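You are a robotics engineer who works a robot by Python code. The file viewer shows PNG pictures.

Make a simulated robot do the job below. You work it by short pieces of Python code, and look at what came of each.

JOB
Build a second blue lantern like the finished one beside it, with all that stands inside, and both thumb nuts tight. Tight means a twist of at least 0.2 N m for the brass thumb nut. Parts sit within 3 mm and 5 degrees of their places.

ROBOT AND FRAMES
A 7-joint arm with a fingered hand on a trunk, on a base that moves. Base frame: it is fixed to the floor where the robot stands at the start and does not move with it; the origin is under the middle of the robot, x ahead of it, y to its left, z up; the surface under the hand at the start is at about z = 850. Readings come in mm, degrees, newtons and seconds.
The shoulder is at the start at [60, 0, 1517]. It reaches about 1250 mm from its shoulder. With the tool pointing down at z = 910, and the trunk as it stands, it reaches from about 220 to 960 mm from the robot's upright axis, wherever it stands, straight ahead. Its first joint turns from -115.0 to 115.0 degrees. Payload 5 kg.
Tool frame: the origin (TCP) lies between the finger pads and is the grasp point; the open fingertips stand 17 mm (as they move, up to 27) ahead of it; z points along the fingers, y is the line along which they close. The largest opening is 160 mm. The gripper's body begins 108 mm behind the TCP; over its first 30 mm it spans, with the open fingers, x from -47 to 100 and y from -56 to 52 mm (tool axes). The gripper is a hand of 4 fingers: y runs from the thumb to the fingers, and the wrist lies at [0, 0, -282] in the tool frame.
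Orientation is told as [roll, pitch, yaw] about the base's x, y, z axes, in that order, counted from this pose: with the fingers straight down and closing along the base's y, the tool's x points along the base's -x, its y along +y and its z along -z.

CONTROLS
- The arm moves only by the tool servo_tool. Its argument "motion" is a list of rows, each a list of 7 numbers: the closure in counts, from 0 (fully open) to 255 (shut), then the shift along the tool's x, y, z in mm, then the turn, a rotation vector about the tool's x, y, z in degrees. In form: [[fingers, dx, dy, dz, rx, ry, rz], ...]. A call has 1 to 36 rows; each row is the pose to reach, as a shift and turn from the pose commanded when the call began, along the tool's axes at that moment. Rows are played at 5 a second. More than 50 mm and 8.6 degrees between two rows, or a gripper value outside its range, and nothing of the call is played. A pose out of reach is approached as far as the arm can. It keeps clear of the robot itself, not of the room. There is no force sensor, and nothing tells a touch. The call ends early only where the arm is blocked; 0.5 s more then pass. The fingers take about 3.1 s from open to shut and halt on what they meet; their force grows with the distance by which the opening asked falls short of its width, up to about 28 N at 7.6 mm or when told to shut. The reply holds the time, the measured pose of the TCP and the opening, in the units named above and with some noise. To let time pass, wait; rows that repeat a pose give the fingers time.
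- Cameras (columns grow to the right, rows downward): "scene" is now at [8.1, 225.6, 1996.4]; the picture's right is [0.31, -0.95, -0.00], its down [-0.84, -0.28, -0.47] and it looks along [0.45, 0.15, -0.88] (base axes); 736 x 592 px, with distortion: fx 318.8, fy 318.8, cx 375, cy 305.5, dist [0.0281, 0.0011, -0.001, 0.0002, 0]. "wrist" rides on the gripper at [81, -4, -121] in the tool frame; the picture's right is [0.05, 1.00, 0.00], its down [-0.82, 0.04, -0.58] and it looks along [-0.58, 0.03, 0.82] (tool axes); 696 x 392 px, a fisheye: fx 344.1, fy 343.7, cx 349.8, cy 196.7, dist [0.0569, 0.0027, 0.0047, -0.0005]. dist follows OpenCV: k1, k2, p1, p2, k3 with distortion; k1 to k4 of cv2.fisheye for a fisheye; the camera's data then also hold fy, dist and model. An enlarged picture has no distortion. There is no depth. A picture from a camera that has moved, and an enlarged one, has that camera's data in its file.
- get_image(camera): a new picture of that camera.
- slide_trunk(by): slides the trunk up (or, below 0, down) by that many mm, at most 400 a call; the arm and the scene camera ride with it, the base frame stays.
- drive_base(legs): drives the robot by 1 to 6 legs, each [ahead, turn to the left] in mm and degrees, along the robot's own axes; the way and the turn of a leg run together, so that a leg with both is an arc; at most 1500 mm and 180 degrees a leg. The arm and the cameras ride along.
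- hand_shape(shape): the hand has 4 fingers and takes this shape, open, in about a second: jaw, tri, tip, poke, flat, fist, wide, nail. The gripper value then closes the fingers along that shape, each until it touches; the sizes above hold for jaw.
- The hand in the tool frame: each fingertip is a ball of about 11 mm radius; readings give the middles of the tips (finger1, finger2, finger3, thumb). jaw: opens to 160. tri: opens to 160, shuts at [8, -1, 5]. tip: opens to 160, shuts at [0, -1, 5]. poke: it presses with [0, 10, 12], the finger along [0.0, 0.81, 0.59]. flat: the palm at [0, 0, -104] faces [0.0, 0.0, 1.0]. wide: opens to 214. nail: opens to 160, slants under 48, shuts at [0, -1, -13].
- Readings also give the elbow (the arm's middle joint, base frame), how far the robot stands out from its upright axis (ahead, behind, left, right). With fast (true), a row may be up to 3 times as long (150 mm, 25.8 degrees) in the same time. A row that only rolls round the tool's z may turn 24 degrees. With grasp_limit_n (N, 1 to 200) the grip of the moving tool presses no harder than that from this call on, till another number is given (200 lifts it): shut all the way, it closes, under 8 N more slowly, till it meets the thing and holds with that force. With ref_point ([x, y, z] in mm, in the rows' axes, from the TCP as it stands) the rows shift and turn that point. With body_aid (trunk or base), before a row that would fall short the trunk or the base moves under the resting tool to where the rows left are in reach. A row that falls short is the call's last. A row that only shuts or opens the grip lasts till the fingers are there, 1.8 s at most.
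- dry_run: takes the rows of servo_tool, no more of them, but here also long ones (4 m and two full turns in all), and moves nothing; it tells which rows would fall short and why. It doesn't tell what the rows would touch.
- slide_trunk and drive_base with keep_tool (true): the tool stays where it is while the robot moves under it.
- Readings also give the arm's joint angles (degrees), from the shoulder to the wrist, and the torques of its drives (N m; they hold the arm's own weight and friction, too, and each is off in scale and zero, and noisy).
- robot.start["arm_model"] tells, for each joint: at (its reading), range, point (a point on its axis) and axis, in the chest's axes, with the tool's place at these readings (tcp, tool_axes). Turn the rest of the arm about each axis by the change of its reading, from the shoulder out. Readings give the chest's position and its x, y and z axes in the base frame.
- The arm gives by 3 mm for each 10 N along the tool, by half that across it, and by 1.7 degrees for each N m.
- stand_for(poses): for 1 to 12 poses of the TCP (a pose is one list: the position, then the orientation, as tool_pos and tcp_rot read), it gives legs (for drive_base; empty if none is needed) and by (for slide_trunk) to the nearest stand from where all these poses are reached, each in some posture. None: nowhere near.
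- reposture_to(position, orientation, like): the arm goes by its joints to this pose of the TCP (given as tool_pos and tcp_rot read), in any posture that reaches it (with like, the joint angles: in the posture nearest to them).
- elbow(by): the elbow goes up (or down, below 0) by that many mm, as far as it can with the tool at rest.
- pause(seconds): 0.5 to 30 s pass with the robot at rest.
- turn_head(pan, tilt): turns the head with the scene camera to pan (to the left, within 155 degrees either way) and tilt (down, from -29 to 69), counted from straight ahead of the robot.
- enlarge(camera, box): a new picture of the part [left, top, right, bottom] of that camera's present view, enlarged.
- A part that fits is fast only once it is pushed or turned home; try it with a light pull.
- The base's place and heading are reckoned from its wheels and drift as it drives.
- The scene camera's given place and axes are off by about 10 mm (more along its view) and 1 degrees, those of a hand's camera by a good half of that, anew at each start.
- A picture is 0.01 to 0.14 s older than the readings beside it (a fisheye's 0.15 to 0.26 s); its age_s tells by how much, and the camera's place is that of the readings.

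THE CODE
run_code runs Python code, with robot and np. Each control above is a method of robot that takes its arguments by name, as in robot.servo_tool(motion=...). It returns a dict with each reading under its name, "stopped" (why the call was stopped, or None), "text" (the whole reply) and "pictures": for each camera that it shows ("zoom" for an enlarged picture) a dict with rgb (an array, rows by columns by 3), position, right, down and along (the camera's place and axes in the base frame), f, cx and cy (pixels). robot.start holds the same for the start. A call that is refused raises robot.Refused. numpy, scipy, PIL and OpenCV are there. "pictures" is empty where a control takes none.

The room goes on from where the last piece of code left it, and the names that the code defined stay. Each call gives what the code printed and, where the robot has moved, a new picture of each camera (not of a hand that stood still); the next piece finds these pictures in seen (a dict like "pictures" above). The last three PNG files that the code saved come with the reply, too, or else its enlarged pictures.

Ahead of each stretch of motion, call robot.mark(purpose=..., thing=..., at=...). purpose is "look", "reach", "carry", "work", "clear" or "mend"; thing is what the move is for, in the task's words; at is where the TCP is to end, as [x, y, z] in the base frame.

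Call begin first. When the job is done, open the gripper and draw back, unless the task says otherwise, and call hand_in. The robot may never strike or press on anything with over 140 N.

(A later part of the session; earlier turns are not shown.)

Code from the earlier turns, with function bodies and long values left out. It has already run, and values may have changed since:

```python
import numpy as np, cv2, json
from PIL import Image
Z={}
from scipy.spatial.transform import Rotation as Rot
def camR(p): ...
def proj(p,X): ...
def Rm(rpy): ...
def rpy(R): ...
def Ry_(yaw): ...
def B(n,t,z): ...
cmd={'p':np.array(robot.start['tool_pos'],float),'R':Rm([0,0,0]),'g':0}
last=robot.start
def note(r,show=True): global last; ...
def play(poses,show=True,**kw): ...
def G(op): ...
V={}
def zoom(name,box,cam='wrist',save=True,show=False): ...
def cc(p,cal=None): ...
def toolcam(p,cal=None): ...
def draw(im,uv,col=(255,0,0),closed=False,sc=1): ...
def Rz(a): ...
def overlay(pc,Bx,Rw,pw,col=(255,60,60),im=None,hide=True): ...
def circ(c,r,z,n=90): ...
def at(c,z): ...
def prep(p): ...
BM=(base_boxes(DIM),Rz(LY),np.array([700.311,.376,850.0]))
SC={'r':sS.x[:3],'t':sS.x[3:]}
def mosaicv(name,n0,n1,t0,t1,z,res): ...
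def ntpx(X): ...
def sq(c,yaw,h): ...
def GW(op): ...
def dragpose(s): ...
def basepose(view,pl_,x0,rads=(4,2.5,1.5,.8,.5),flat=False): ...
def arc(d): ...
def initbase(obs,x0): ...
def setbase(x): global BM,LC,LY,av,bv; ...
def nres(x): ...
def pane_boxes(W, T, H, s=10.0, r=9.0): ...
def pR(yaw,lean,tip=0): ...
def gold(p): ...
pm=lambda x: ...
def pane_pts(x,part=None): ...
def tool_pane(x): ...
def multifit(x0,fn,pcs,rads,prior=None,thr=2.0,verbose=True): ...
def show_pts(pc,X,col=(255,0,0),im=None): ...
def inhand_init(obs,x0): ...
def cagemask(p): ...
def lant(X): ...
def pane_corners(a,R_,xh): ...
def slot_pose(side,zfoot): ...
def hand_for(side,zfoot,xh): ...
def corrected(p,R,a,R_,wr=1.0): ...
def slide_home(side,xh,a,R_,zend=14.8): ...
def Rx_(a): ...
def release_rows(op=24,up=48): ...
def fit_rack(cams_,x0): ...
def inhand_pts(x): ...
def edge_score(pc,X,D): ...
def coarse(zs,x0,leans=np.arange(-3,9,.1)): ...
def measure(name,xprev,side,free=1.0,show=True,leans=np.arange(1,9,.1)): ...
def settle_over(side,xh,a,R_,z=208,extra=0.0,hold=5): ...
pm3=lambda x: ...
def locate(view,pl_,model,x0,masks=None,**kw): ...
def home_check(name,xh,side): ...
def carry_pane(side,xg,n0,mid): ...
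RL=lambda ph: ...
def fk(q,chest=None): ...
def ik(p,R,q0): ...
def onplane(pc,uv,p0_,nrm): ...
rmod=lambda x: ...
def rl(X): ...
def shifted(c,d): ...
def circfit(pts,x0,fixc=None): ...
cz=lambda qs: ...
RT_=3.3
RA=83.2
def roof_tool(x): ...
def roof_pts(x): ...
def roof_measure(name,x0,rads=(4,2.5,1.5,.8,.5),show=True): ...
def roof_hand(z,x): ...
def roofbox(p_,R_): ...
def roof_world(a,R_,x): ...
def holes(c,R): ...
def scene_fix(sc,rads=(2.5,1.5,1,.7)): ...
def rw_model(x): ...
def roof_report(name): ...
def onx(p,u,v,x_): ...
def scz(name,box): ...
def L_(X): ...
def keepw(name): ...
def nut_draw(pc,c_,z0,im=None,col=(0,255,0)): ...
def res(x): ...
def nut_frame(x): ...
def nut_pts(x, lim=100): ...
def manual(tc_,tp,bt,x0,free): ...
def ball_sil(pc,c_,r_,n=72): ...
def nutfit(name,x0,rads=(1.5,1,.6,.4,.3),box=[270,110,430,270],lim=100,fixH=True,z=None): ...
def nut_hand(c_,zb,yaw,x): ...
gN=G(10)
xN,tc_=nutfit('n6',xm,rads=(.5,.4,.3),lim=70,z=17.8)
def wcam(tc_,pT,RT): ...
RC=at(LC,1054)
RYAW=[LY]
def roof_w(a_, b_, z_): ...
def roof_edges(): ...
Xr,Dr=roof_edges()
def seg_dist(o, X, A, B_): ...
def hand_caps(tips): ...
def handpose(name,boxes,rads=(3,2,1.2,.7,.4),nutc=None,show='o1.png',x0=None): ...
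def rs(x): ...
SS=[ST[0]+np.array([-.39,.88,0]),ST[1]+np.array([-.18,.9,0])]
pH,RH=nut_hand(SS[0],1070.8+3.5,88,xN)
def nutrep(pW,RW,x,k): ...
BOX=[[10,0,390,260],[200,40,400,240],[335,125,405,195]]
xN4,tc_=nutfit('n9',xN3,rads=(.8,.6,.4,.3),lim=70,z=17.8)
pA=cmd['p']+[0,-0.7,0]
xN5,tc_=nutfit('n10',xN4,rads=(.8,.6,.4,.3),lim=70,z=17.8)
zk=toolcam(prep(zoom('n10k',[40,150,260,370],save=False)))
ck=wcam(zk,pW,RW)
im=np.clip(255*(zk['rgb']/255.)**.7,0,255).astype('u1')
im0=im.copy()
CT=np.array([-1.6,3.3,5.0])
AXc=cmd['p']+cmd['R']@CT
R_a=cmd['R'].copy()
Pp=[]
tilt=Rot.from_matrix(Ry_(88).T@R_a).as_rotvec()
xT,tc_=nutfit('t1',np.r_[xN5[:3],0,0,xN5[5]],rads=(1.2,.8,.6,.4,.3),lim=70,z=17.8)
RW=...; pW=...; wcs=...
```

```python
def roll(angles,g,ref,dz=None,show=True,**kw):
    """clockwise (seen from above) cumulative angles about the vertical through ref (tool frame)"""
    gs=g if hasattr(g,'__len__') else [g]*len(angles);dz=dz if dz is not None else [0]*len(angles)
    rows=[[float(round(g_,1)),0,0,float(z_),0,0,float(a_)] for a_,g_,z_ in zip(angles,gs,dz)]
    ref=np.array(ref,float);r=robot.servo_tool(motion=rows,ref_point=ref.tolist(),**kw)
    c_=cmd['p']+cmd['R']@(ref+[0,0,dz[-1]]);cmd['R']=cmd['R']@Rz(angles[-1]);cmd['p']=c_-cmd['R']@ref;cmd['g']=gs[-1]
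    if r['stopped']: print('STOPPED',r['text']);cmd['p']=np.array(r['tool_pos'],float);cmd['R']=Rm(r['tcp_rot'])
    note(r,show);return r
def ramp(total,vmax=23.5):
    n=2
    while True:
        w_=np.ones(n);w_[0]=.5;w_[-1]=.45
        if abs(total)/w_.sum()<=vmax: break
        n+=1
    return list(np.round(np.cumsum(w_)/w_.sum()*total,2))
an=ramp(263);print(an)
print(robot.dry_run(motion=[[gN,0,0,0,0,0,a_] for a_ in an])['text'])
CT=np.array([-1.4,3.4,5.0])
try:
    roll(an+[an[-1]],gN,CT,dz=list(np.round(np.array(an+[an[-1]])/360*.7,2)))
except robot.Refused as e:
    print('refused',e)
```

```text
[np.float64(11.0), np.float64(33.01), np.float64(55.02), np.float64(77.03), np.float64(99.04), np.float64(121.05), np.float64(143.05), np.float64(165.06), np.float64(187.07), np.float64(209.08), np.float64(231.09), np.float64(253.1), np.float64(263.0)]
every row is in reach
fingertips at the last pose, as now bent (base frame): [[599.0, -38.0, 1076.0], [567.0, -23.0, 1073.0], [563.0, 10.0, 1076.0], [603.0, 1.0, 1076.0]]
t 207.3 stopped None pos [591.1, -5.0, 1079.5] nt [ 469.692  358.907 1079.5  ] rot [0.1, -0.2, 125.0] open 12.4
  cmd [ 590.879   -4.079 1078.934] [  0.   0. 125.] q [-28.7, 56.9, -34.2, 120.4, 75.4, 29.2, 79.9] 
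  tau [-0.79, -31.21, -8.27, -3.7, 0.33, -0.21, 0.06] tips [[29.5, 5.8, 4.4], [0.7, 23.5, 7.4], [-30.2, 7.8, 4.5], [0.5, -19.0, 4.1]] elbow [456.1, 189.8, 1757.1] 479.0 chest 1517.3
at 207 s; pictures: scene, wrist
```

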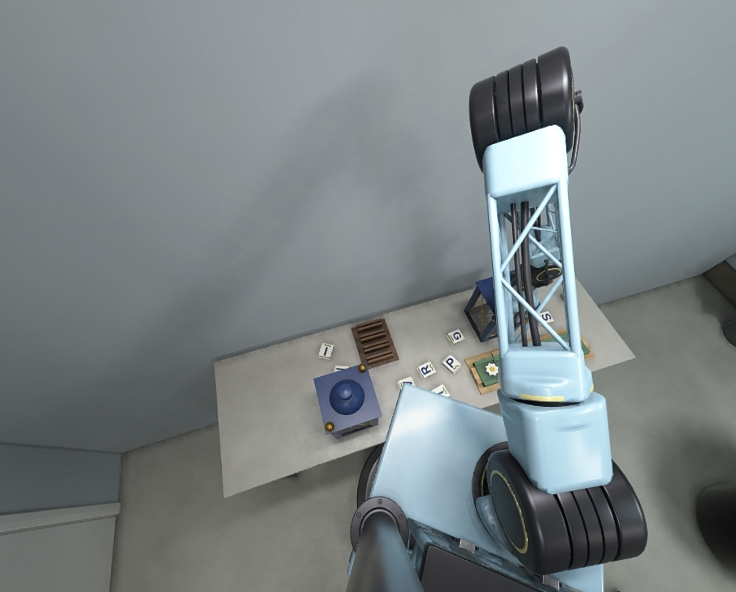

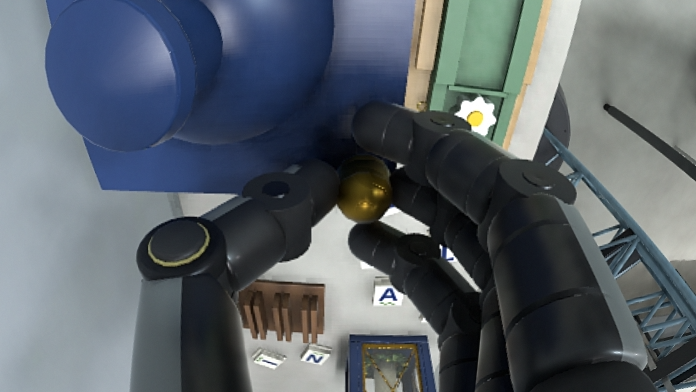

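```python
def roof_edges2(cam):
    X=[];D=[];cl=Rz(RYAW[0]).T@(cam-RC);cl[1]*=-1
    for s_ in np.linspace(-82,82,165):
        for q,d,out in(((RA,s_),(0,1),cl[0]>RA),((-RA,s_),(0,1),cl[0]<-RA),((s_,RA),(1,0),cl[1]>RA),((s_,-RA),(1,0),cl[1]<-RA)):
            X.append(roof_w(*q,0 if out else RT_));D.append(roof_w(*d,0)-RC)
    for sg in(1,-1):
        for a_ in np.radians(np.arange(0,360,15)):
            X.append(roof_w(sg*67.2+4.4*np.cos(a_),sg*67.2+4.4*np.sin(a_),RT_));D.append(roof_w(-np.sin(a_),np.cos(a_),0)-RC)
    return np.array(X),np.array(D)
KN=[(22,68),(19.6,73.4)]
def handpose(name,boxes,rads=(2,1.2,.8,.5,.4),nutc=None,show='o1.png',x0=None,tcs=None,rd=None,wn=None):
    rd=rd or last;pT=np.array(rd['tool_pos']);RT=Rm(rd['tcp_rot'])
    tcs=tcs or [toolcam(prep(zoom(name+'r%d'%i,b,save=False))) for i,b in enumerate(boxes)]
    o=tcs[0]['position'];Xr,Dr=roof_edges2(pT+RT@o)
    def pose(x): return pT+x[:3],Rot.from_rotvec(x[3:],degrees=True).as_matrix()@RT
    Xt=(Xr-pT)@RT;vis=np.ones(len(Xr),bool);T_=lambda v:RT.T@(v-pT)
    caps=[(a_,b_,r_-1.) for a_,b_,r_ in hand_caps(rd['fingertips'])]+[(T_(RC+[0,0,66]),T_(RC+[0,0,66]),27),(T_(RC+[0,0,20]),T_(RC+[0,0,50]),22),(T_(RC+[0,0,-12]),T_(RC+[0,0,-12]),50)]
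    for c_ in (nutc or []): caps.append((np.array(c_)+[0,0,-4],np.array(c_)+[0,0,-12],14))
    for c_ in (wn or []): caps.append((T_(at(c_,1060)),T_(at(c_,1072)),16))
    for A,B_,r_ in caps: vis&=seg_dist(o,Xt,A,B_)>r_
    for s_ in SS: vis&=seg_dist(o,Xt,T_(at(s_,1058)),T_(at(s_,1071)))>3.8
    def fn(x):
        p_,R_=pose(x);return (Xr[vis]-p_)@R_,Dr[vis]@R_
    x=multifit(np.zeros(6) if x0 is None else x0,fn,tcs,list(rads),prior=lambda x:np.r_[x[:3]/3,x[3:]/.15]);p_,R_=pose(x)
    print('hand against the roof: shift',x.round(2),'TCP',p_.round(2),rpy(R_).round(2))
    if show: Image.fromarray(np.hstack([show_pts(c,fn(x)[0],(0,255,0)) for c in tcs[:2]])).save(show)
    return p_,R_,[wcam(c,p_,R_) for c in tcs]
for k,x_ in(('n10',xN5),('t1',xT)):
    a_,b_,_=handpose(k,None,nutc=[x_[:3]],x0=np.array([-1,-.5,-.8,0,0,.1]),tcs=[toolcam(prep(Z[k+'r%d'%i])) for i in range(3)],rd=V[k]['r'],show=None);nutrep(a_,b_,x_,0)
keepw('t2')
xT2,tc_=nutfit('t2',xT,rads=(1.2,.8,.6,.4,.3),lim=70,z=17.6)
pW,RW,wcs=handpose('t2',[[40,0,440,260],[280,0,480,240]],nutc=[xT2[:3]],x0=np.array([-.5,0,-.5,0,0,.1]));nutrep(pW,RW,xT2,0)
```

```text
n 308 med mm 0.02
hand against the roof: shift [-1.82 -1.37 -0.53  0.01 -0.07  0.1 ] TCP [ 587.68   -9.27 1081.27] [ 1.23 -1.51 88.2 ]
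nut underside minus stud tip [-1.1  -1.86 -7.12] lean [0.  0.9]
n 394 med mm 0.02
hand against the roof: shift [-2.17 -0.8  -1.33  0.07  0.21  0.14] TCP [ 584.73  -10.4  1080.37] [ 0.26 -0.04 28.24]
nut underside minus stud tip [-1.74 -0.29 -7.8 ] lean [1.2 0.2]
n 39 med mm 0.02
nut in hand [-1.48  3.38 16.92  0.48  1.01 12.47 12.8  15.3 ]
n 38 med mm 0.12
hand against the roof: shift [-1.69  1.65 -2.07  0.01  0.02  0.11] TCP [ 589.41   -3.35 1077.43] [  0.11  -0.22 125.11]
nut underside minus stud tip [  0.19   2.03 -10.28] lean [-0.8  0.4]
at 207 s; pictures: o0.png, o1.png
```

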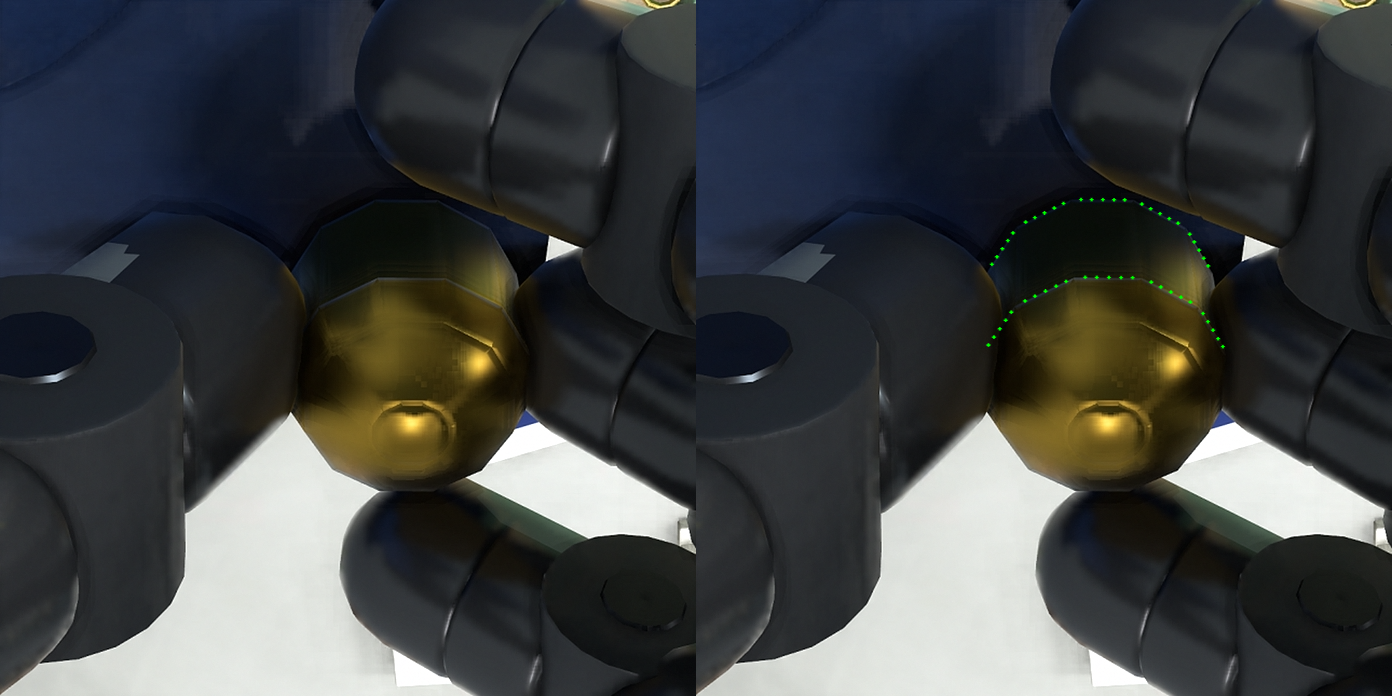

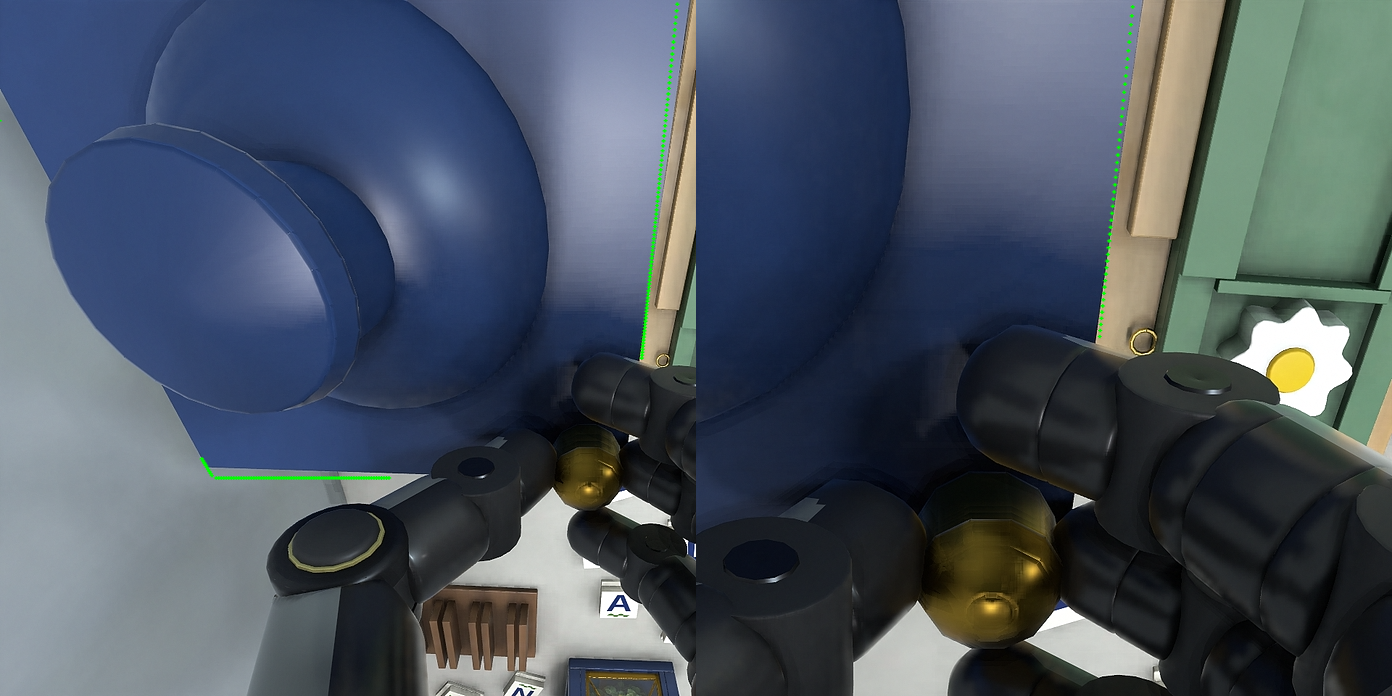

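```python
def handpose(name,boxes,rads=(2,1.2,.8,.5,.4),nutc=None,show='o1.png',x0=None,tcs=None,rd=None,wn=None,syaw=.15):
    rd=rd or last;pT=np.array(rd['tool_pos']);RT=Rm(rd['tcp_rot'])
    tcs=tcs or [toolcam(prep(zoom(name+'r%d'%i,b,save=False))) for i,b in enumerate(boxes)]
    o=tcs[0]['position'];Xr,Dr=roof_edges2(pT+RT@o)
    def pose(x): return pT+x[:3],Rot.from_rotvec(x[3:],degrees=True).as_matrix()@RT
    Xt=(Xr-pT)@RT;vis=np.ones(len(Xr),bool);T_=lambda v:RT.T@(v-pT)
    caps=[(a_,b_,r_-1.) for a_,b_,r_ in hand_caps(rd['fingertips'])]+[(T_(RC+[0,0,70]),T_(RC+[0,0,70]),23),(T_(RC+[0,0,20]),T_(RC+[0,0,50]),20),(T_(RC+[0,0,-15]),T_(RC+[0,0,-15]),50)]
    for c_ in (nutc or []): caps.append((np.array(c_)+[0,0,-4],np.array(c_)+[0,0,-12],14))
    for c_ in (wn or []): caps.append((T_(at(c_,1060)),T_(at(c_,1072)),16))
    for A,B_,r_ in caps: vis&=seg_dist(o,Xt,A,B_)>r_
    for s_ in SS: vis&=seg_dist(o,Xt,T_(at(s_,1058)),T_(at(s_,1071)))>3.8
    def fn(x):
        p_,R_=pose(x);return (Xr[vis]-p_)@R_,Dr[vis]@R_
    x=multifit(np.zeros(6) if x0 is None else x0,fn,tcs,list(rads),prior=lambda x:np.r_[x[:3]/3,x[3:5]/.15,x[5]/syaw]);p_,R_=pose(x)
    print('hand against the roof: shift',x.round(2),'TCP',p_.round(2),rpy(R_).round(2))
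    if show: Image.fromarray(np.hstack([show_pts(c,fn(x)[0],(0,255,0)) for c in tcs[:2]])).save(show)
    return p_,R_,[wcam(c,p_,R_) for c in tcs]
pW,RW,wcs=handpose('t2',[[40,0,440,260],[280,0,480,240]],rads=(3,2,1.2,.8,.5,.4),nutc=[xT2[:3]],x0=np.array([-.5,0,-.5,0,0,1.5]),syaw=3);nutrep(pW,RW,xT2,0)
zf=toolcam(prep(zoom('t2f',[220,240,460,392],save=False)));pT=np.array(last['tool_pos']);RT=Rm(last['tcp_rot'])
im=zf['rgb'].copy()
for (p_,R_),col in(((pT,RT),(255,0,0)),((pW,RW),(0,255,0))):
    c_=wcam(zf,p_,R_);draw(im,proj(c_,np.array([B(284,-114,1057),B(450,-114,1057),B(450,-280,1057)])),col);draw(im,proj(c_,np.array([B(292,-122,855),B(442,-122,855)])),col)
Image.fromarray(im).save('o0.png')
sL=scz('sL',[455,262,555,350]);Image.fromarray(overlay(sL,BM[0],BM[1],BM[2],col=(0,255,0))).save('o2.png')
```

```text
n 192 med mm 0.03
hand against the roof: shift [-1.77 -0.72 -0.18 -0.15 -0.15  2.34] TCP [ 589.33   -5.72 1079.32] [  0.07   0.01 127.34]
nut underside minus stud tip [ 0.2  -0.54 -8.4 ] lean [-1.   0.6]
at 207 s; pictures: o1.png, o0.png, o2.png
```

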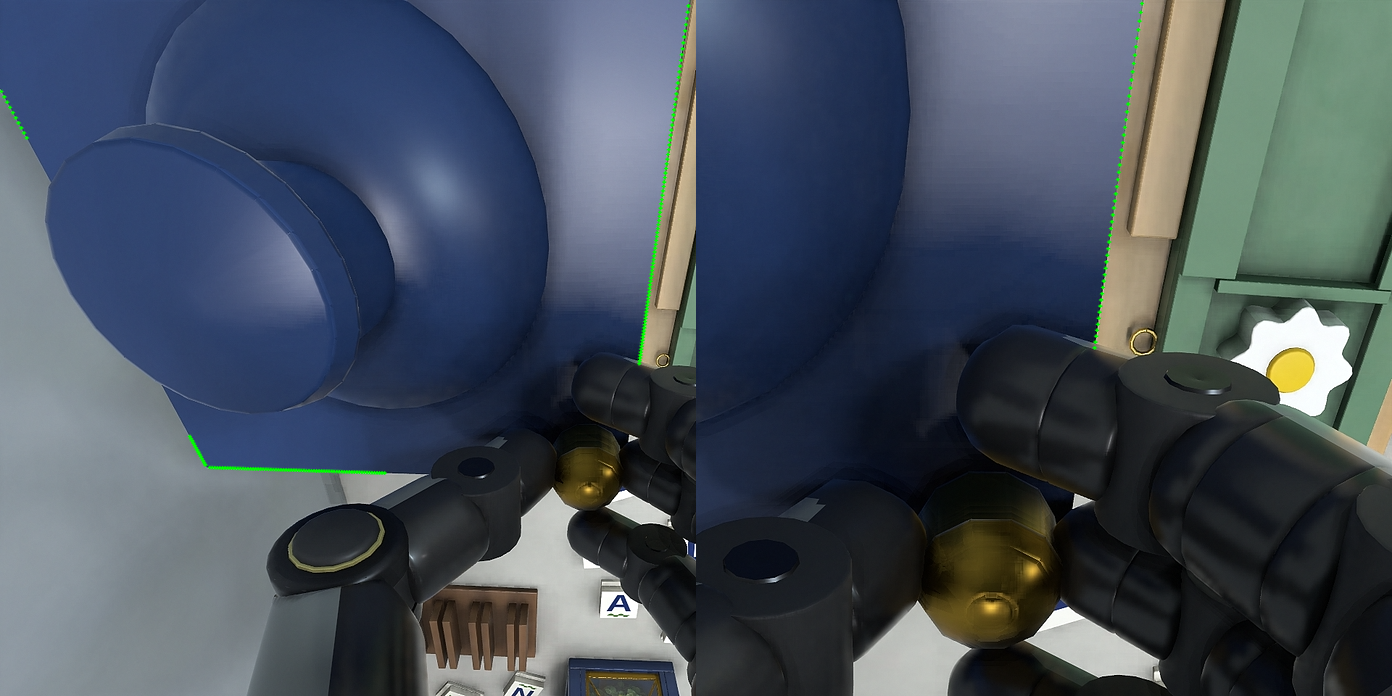

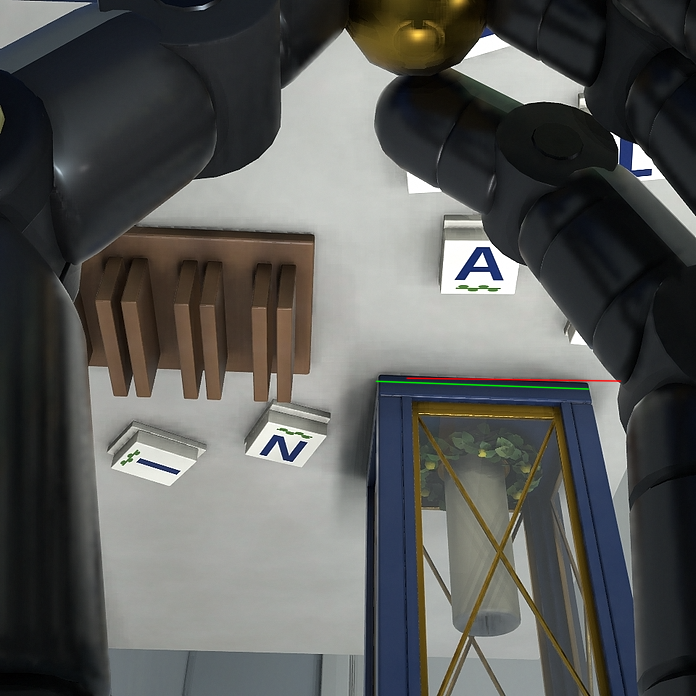

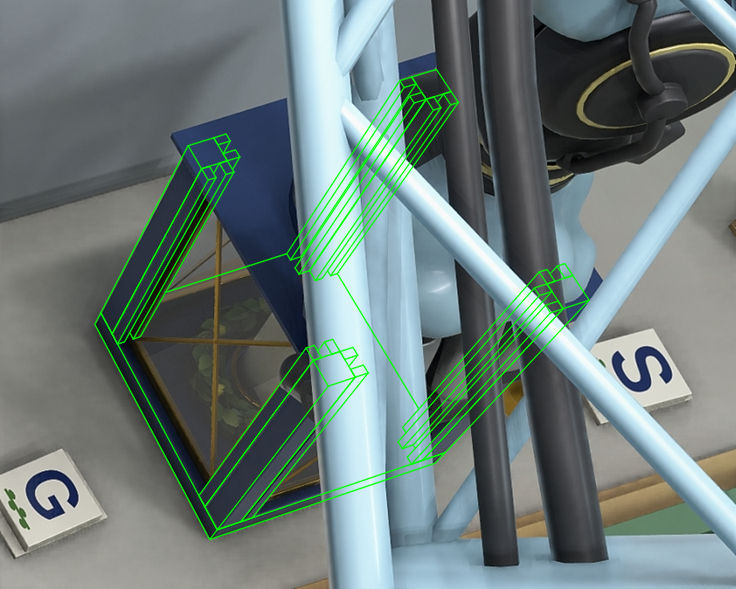

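```python
def spin(angles,gs,zs_,axis,ref,show=True,**kw):
    """rows about the upright axis (command space): clockwise angles from the present yaw, TCP heights zs_"""
    ref=np.array(ref,float);c0=cmd['p']+cmd['R']@ref;rows=[];n=len(angles)
    for i,(a_,g_,z_) in enumerate(zip(angles,gs,zs_)):
        w_=0 if abs(a_)<1e-9 else min(1,abs(a_)/60)
        c_=np.r_[c0[:2]+(axis[:2]-c0[:2])*w_,z_-ref[2]] if not(abs(a_)<1e-9 and i<2) else np.r_[c0[:2],z_-ref[2]]
        if i and abs(angles[i-1])>60: c_[:2]=axis[:2]
        d=cmd['R'].T@(c_-c0);rows.append([float(round(g_,1))]+[float(round(v,3)) for v in d]+[0,0,float(a_)])
    r=robot.servo_tool(motion=rows,ref_point=ref.tolist(),**kw)
    cmd['R']=cmd['R']@Rz(angles[-1]);cmd['p']=c_-cmd['R']@ref;cmd['g']=gs[-1];YAW[0]-=angles[-1]
    if r['stopped']: print('STOPPED',r['text']);cmd['p']=np.array(r['tool_pos'],float);cmd['R']=Rm(r['tcp_rot'])
    note(r,show);return r
YAW=[-235.]
def back_rows(total,z_end,knob_yaw,zl=1108.5):
    an=[0.]+[-a for a in ramp(total)];z0=cmd['p'][2];zs_=[]
    for a in an:
        y_=YAW[0]-a
        up=np.clip((y_-YAW[0])/max(knob_yaw-58-YAW[0],1),0,1);dn=np.clip((y_-(knob_yaw+55))/max(YAW[0]+total-8-(knob_yaw+55),1),0,1)
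        sm=lambda s:s*s*(3-2*s)*.5+s*.5
        zs_.append(z0+(zl-z0)*sm(up)+(z_end-zl)*sm(dn))
    return an,zs_
CT=np.array([0,3.3,5.])
an,zs_=back_rows(272,1080.9,-96.65);print(np.round(YAW[0]-np.array(an)),np.round(zs_,1))
an+=[an[-1]];zs_+=[zs_[-1]]
try:
    spin(an,[G(40)]*len(an),zs_,AXc,CT)
except robot.Refused as e: print('refused',e)
keepw('t3')
xT3,tc_=nutfit('t3',np.array([0,3.3,17.8,0,0,15]),rads=(2,1.2,.8,.6,.4,.3),lim=100,z=17.8)
```

```text
[-235. -224. -201. -178. -155. -133. -110.  -87.  -64.  -42.  -19.    4.
   27.   37.] [1078.9 1081.8 1091.  1101.1 1108.4 1108.5 1108.5 1108.5 1108.5 1108.5
 1100.6 1089.7 1081.4 1080.9]
refused row 2 steps farther than a row can; nothing moved
n 43 med mm 0.02
nut in hand [-1.55  3.39 17.06  0.54  1.07 12.48 12.8  15.3 ]
at 207 s; pictures: scene, wrist, o0.png
```

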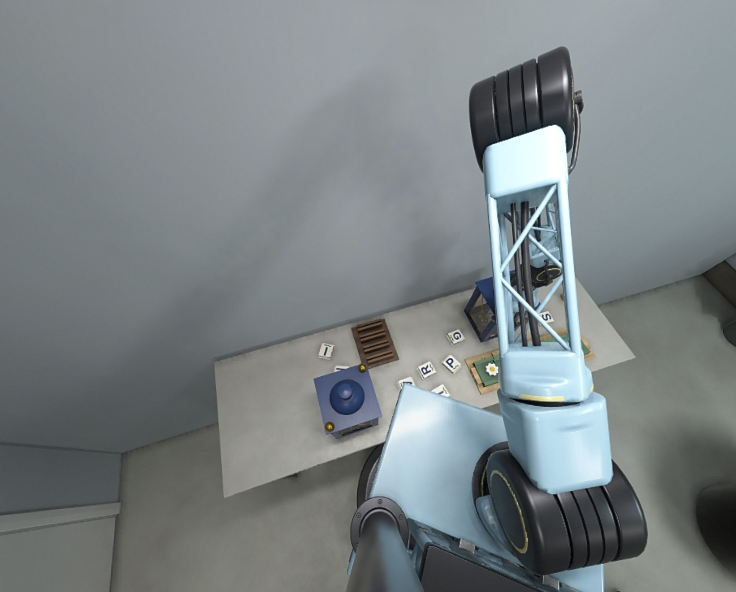

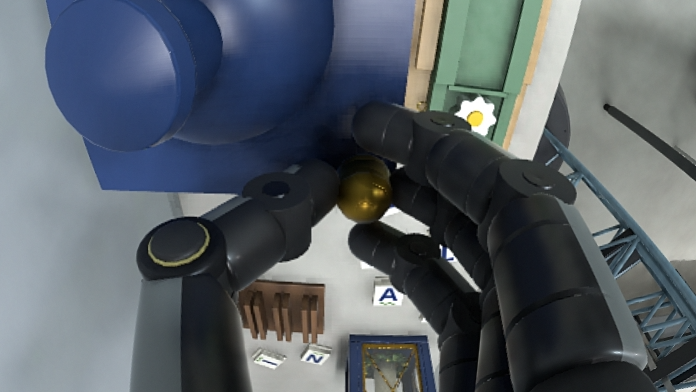

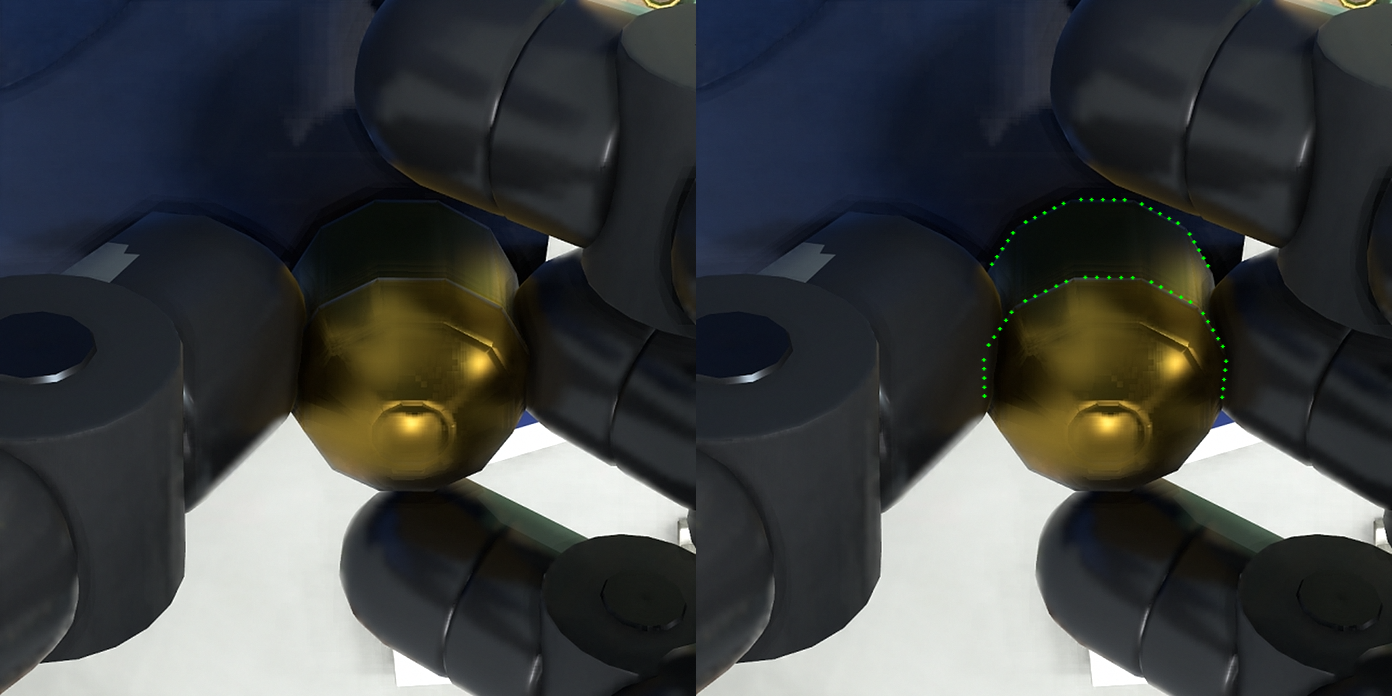

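```python
def swing_back(total,z_end,knob_yaw,axis,op=40,rep=1,show=True):
    play([(cmd['p'],cmd['R'],G(op))],show=False)
    an,zs_=back_rows(total,z_end,knob_yaw);an=an[1:]+[an[-1]]*rep;zs_=zs_[1:]+[zs_[-1]]*rep
    print('opened',last['opening'],last['time'],last['tool_pos'])
    return spin(an,[G(op)]*len(an),zs_,axis,CT,show=show,fast=True)
swing_back(272,1080.9,-96.65,AXc,rep=2)
keepw('t3')
xT3,tc_=nutfit('t3',np.array([0,3.3,17.8,0,0,15]),rads=(2,1.2,.8,.6,.4,.3),lim=100,z=17.8)
pW,RW,wcs=handpose('t3',[[100,0,420,392],[200,40,420,260]],nutc=[xT3[:3]],x0=np.array([-1.5,-.5,-.8,0,0,0]),syaw=1);nutrep(pW,RW,xT3,0)
```

```text
opened 42.0 209.0 [590.8, -5.2, 1078.6]
t 212.4 stopped None pos [589.5, -7.4, 1081.7] nt [ 466.971  359.865 1081.7  ] rot [0.3, 0.1, 37.2] open 41.4
  cmd [ 589.501   -7.512 1080.9  ] [ 0.  0. 37.] q [6.7, 49.7, 6.7, 120.5, -25.8, 11.5, -104.3] 
  tau [-0.41, -33.19, 1.65, -4.41, 0.38, 0.06, 0.13] tips [[30.6, 29.8, 5.2], [0.0, 31.2, 6.6], [-30.0, 30.1, 5.5], [0.2, -32.5, 4.1]] elbow [463.8, -45.6, 1806.9] 344.0 chest 1518.7
n 43 med mm 0.02
nut in hand [ 1.72  3.1  18.21  0.86  1.1  14.63 12.8  15.3 ]
n 530 med mm 0.03
hand against the roof: shift [-2.34 -0.84 -0.65 -0.11  0.14  0.27] TCP [ 587.16   -8.24 1081.05] [ 0.3   0.27 37.47]
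nut underside minus stud tip [-1.75 -0.73 -7.94] lean [0.7 1.3]
at 212 s; pictures: scene, wrist, o0.png, o1.png
```

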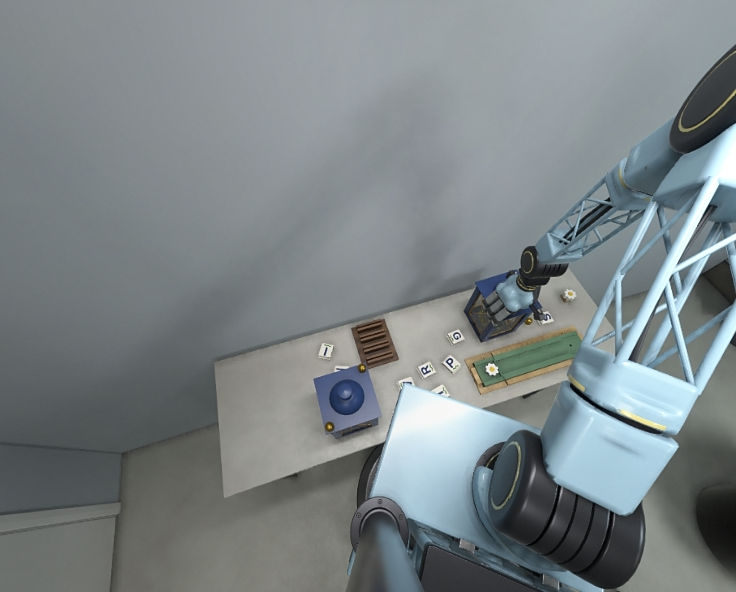

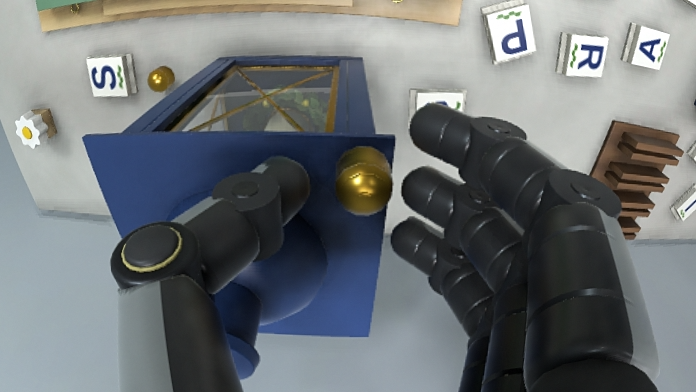

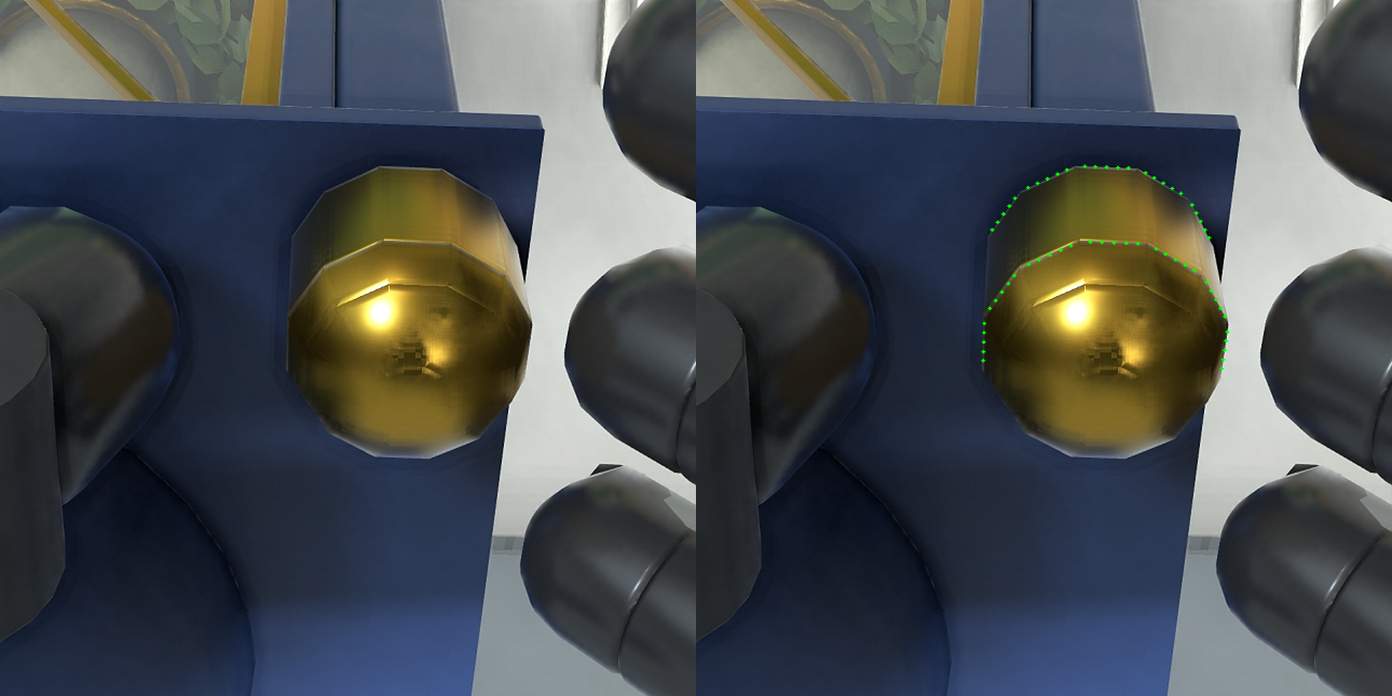

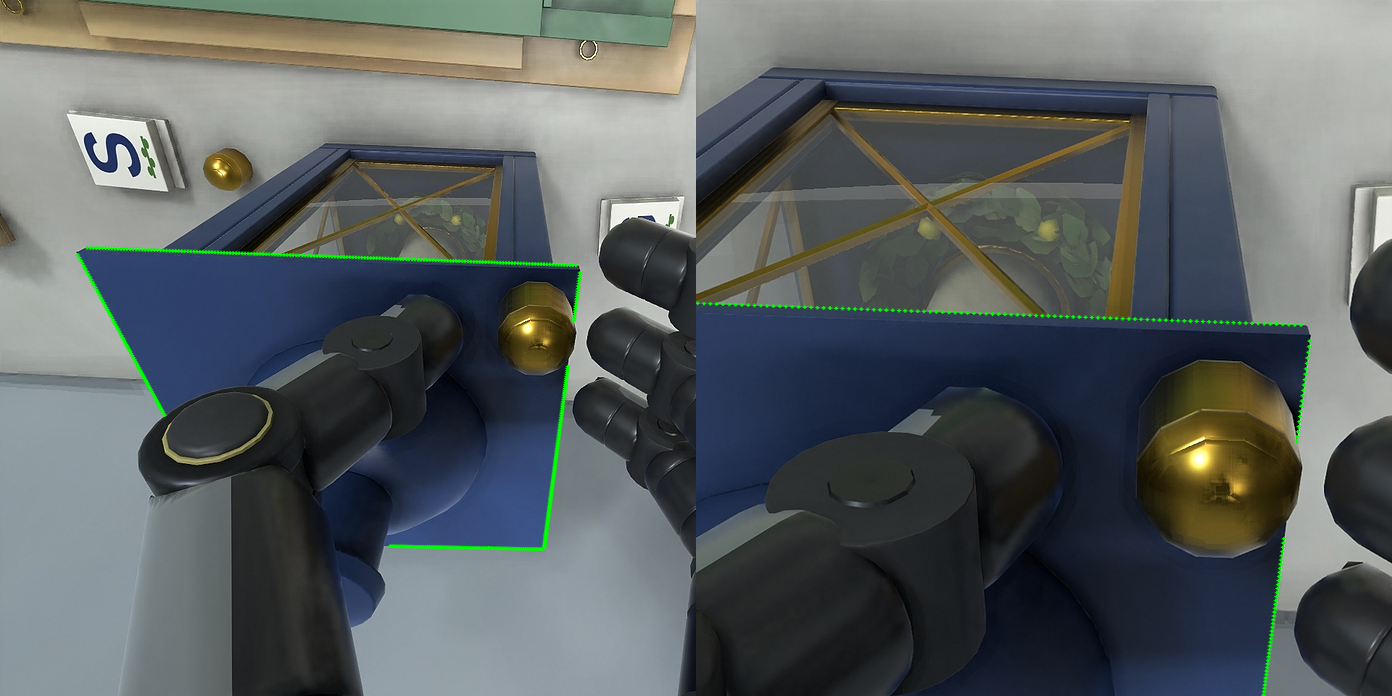

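```python
sq=scene_fix(cc(prep(zoom('t3s0',[455,255,555,345],'scene',save=False)),SC))
Rfix=camR(sq)@camR(cc(Z['t3s0'],SC)).T
sL=scz('t3s',[480,292,520,332]);im=np.clip(255*(sL['rgb']/255.)**.7,0,255).astype('u1');im0=im.copy()
draw(im,proj(sL,np.array([roof_w(0,-RA,RT_),roof_w(-RA,-RA,RT_),roof_w(-RA,0,RT_)])),(0,255,0))
for z_,col in((1062.9,(255,0,0)),(1059.7,(0,255,255))):
    for h_ in(0,15.4): draw(im,proj(sL,circ(SS[0],12.6,z_+h_)),col)
Image.fromarray(np.hstack([im0,im])).save('o0.png')
```

```text
[(282, 0.21)]
scene turn [-0.185  0.01  -0.325]
at 212 s; pictures: o0.png
```

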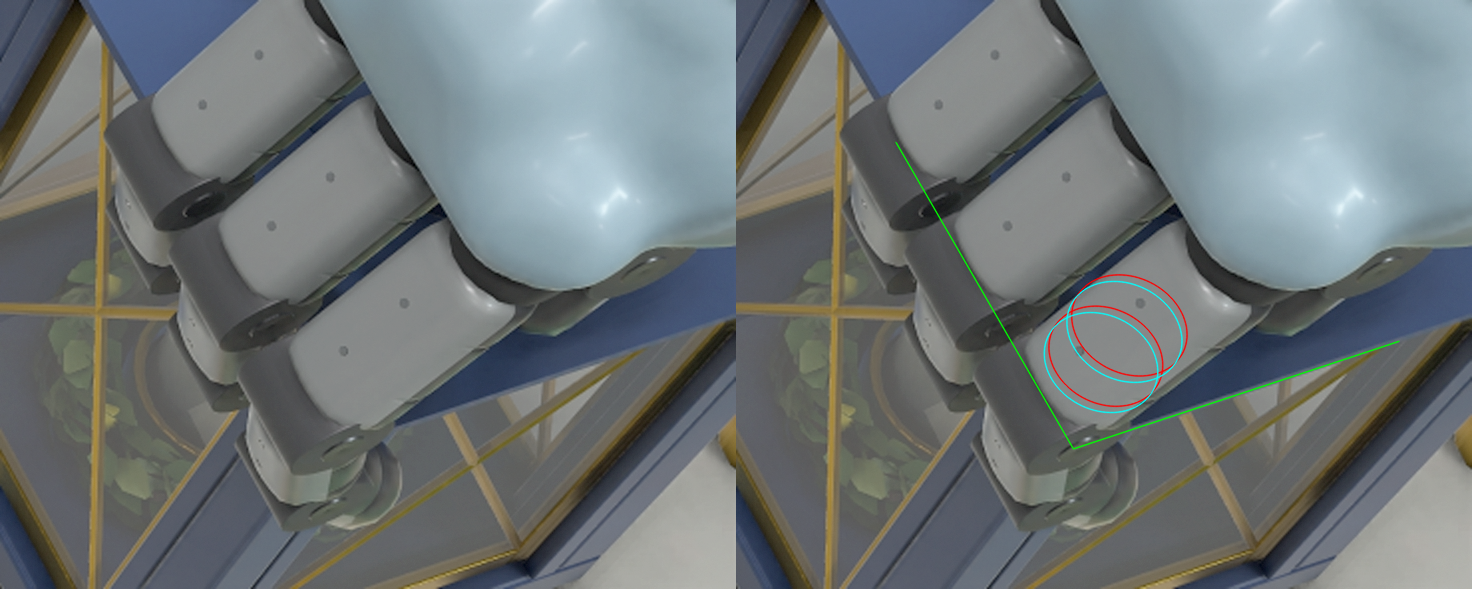

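```python
def stroke(total,feed,axis,zg=None,wait=2,g=None,show=True,lim=12,rep=1,vmax=23):
    g=gN if g is None else g;z0=cmd['p'][2] if zg is None else zg
    an=ramp(total,vmax);zs_=[z0-feed*a/total for a in an]
    an=[0.]*(1+wait)+an+[an[-1]]*rep;zs_=[z0]*(1+wait)+zs_+[zs_[-1]]*rep
    return spin(an,[g]*len(an),zs_,axis,CT,show=show,grasp_limit_n=lim)
AXc=AXc+cmd['R']@[0.4,0,0]*0
stroke(287,1.0,AXc,zg=1079.0,wait=3,rep=2)
keepw('t4')
xT4,tc_=nutfit('t4',np.array([0,3.3,16.8,0,0,13]),rads=(2,1.2,.8,.6,.4,.3),lim=70,z=16.8)
pW,RW,wcs=handpose('t4',[[10,0,420,260],[200,20,440,260]],nutc=[xT4[:3]],x0=np.array([-1.5,-.5,-.5,0,0,0.3]),syaw=1);nutrep(pW,RW,xT4,0)
```

```text
t 216.5 stopped None pos [590.6, -4.3, 1079.3] nt [ 469.712  358.047 1079.3  ] rot [-0.3, -0.1, 109.7] open 16.9
  cmd [ 590.616   -3.748 1078.   ] [  0.   0. 110.] q [-30.0, 57.8, -35.6, 120.5, 77.9, 30.4, 93.4] 
  tau [1.06, -30.63, -10.22, -2.35, 0.25, -0.62, 0.12] tips [[29.9, 12.8, 5.4], [0.4, 25.3, 7.2], [-29.4, 12.6, 4.0], [0.3, -17.3, 3.3]] elbow [457.9, 197.9, 1754.9] 485.0 chest 1517.0
n 40 med mm 0.02
nut in hand [ 0.57  4.5  16.65 -0.33  1.13  8.71 12.8  15.3 ]
n 220 med mm 0.01
hand against the roof: shift [-1.04 -0.89 -1.09  0.05 -0.01  0.52] TCP [ 589.56   -5.19 1078.21] [ -0.33  -0.15 110.22]
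nut underside minus stud tip [ 0.07 -1.14 -9.26] lean [-0.3  0.9]
at 217 s; pictures: scene, wrist, o0.png, o1.png
```

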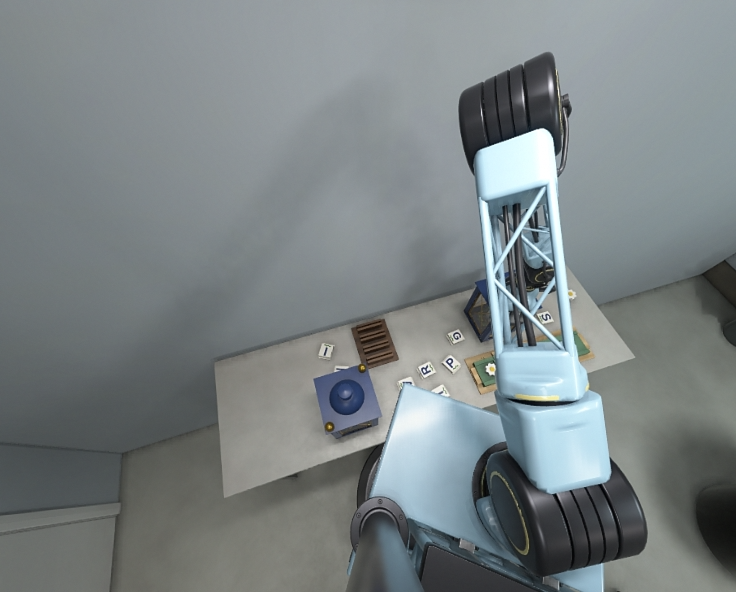

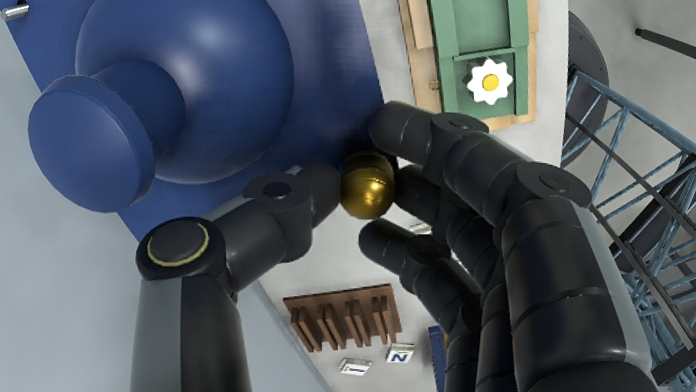

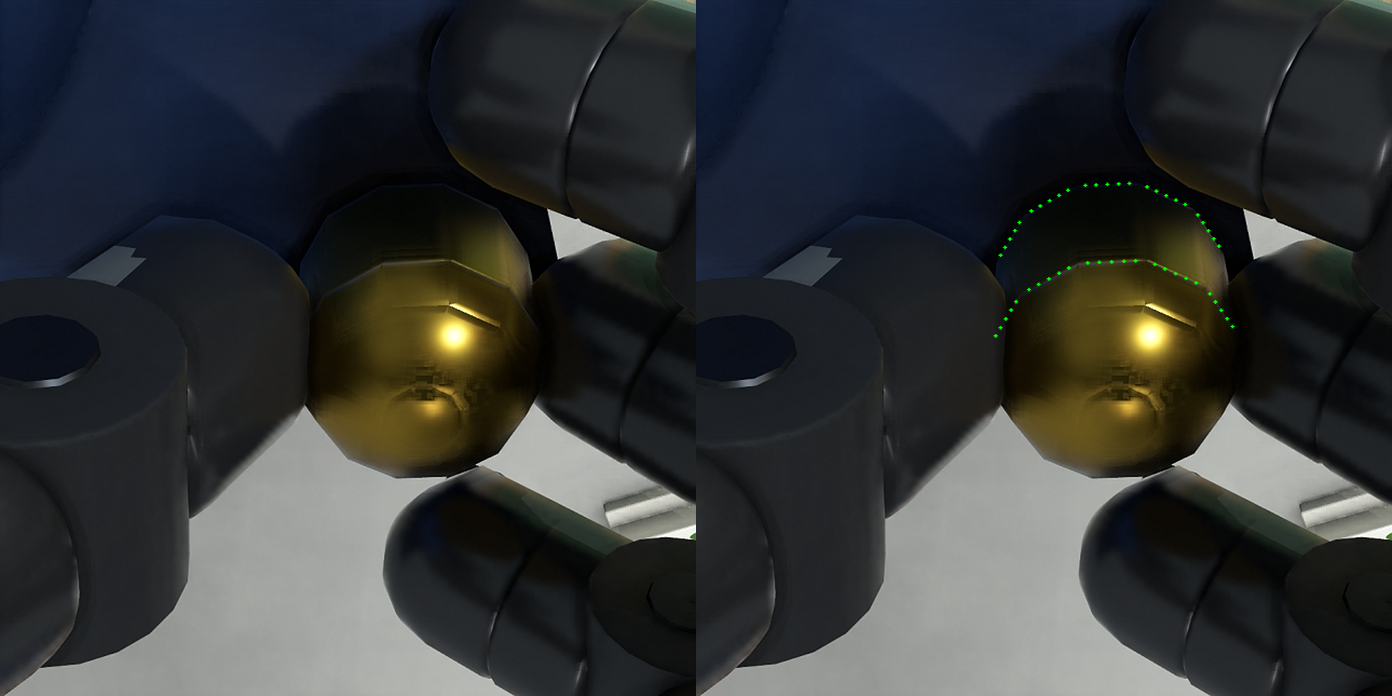

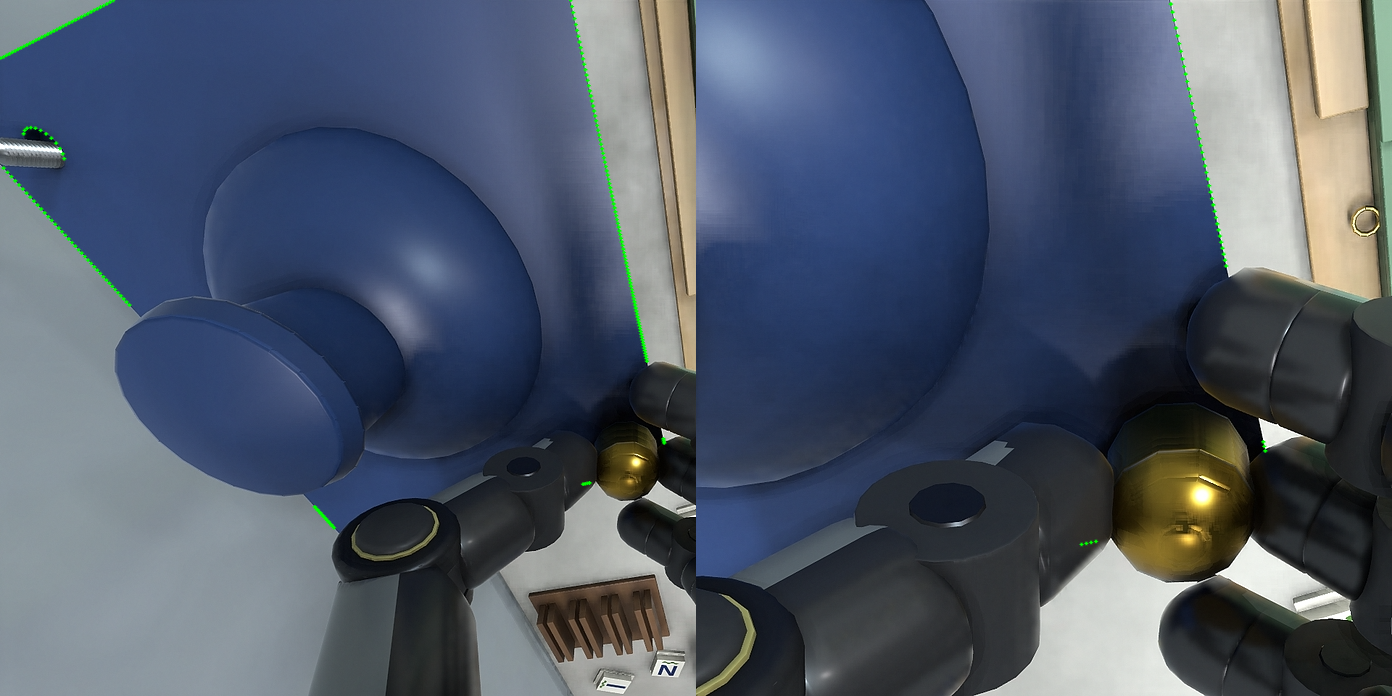

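```python
swing_back(306,1078.4,-96.65,AXc,rep=2)
keepw('t5')
xT5,tc_=nutfit('t5',np.array([1,3.3,16.8,0,0,15]),rads=(2,1.2,.8,.6,.4,.3),lim=100,z=16.8)
pW,RW,wcs=handpose('t5',[[60,0,420,392],[200,40,420,260],[300,100,420,220]],nutc=[xT5[:3]],x0=np.array([-1.5,-.5,-.8,0,0,0]),syaw=1);nutrep(pW,RW,xT5,0)
def gap_on_axis(pW,RW,x,k,tc_):
    """slide the fitted nut along the line of sight till it stands on the stud's axis"""
    o=pW+RW@tc_['position'];c_=pW+RW@x[:3];d=c_-o;s_=((SS[k][:2]-o[:2])@d[:2])/(d[:2]@d[:2]);X=o+d*s_
    print('scale',round(s_,4),'gap by axis',round(X[2]-1057.3,2),'side miss',(X[:2]-SS[k][:2]).round(2),'gap by size',round(c_[2]-1057.3,2))
gap_on_axis(pW,RW,xT5,0,tc_)
```

```text
opened 40.3 218.0 [590.6, -5.6, 1078.0]
t 221.9 stopped None pos [590.2, -7.2, 1079.4] nt [ 467.651  360.126 1079.4  ] rot [0.0, 0.2, 56.1] open 40.4
  cmd [ 590.25    -6.722 1078.4  ] [ 0.  0. 56.] q [8.3, 50.1, 8.6, 120.4, -34.7, 11.9, -114.7] 
  tau [0.26, -33.16, 1.29, -4.51, 0.44, 0.15, -0.04] tips [[29.5, 30.0, 6.3], [-0.1, 31.0, 6.4], [-29.3, 30.5, 5.8], [-0.3, -33.6, 4.2]] elbow [465.9, -55.3, 1805.3] 339.0 chest 1517.0
n 48 med mm 0.02
nut in hand [ 0.83  3.85 15.57  0.23  0.17 15.51 12.8  15.3 ]
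n 651 med mm 0.02
hand against the roof: shift [-2.26 -1.2  -1.84 -0.03  0.02  0.24] TCP [ 587.94   -8.4  1077.56] [-0.    0.24 56.34]
nut underside minus stud tip [-1.3  -0.93 -8.81] lean [0.  0.5]
scale 1.0167 gap by axis 2.42 side miss [-0.68  0.33] gap by size 4.69
at 222 s; pictures: scene, wrist, o0.png, o1.png
```

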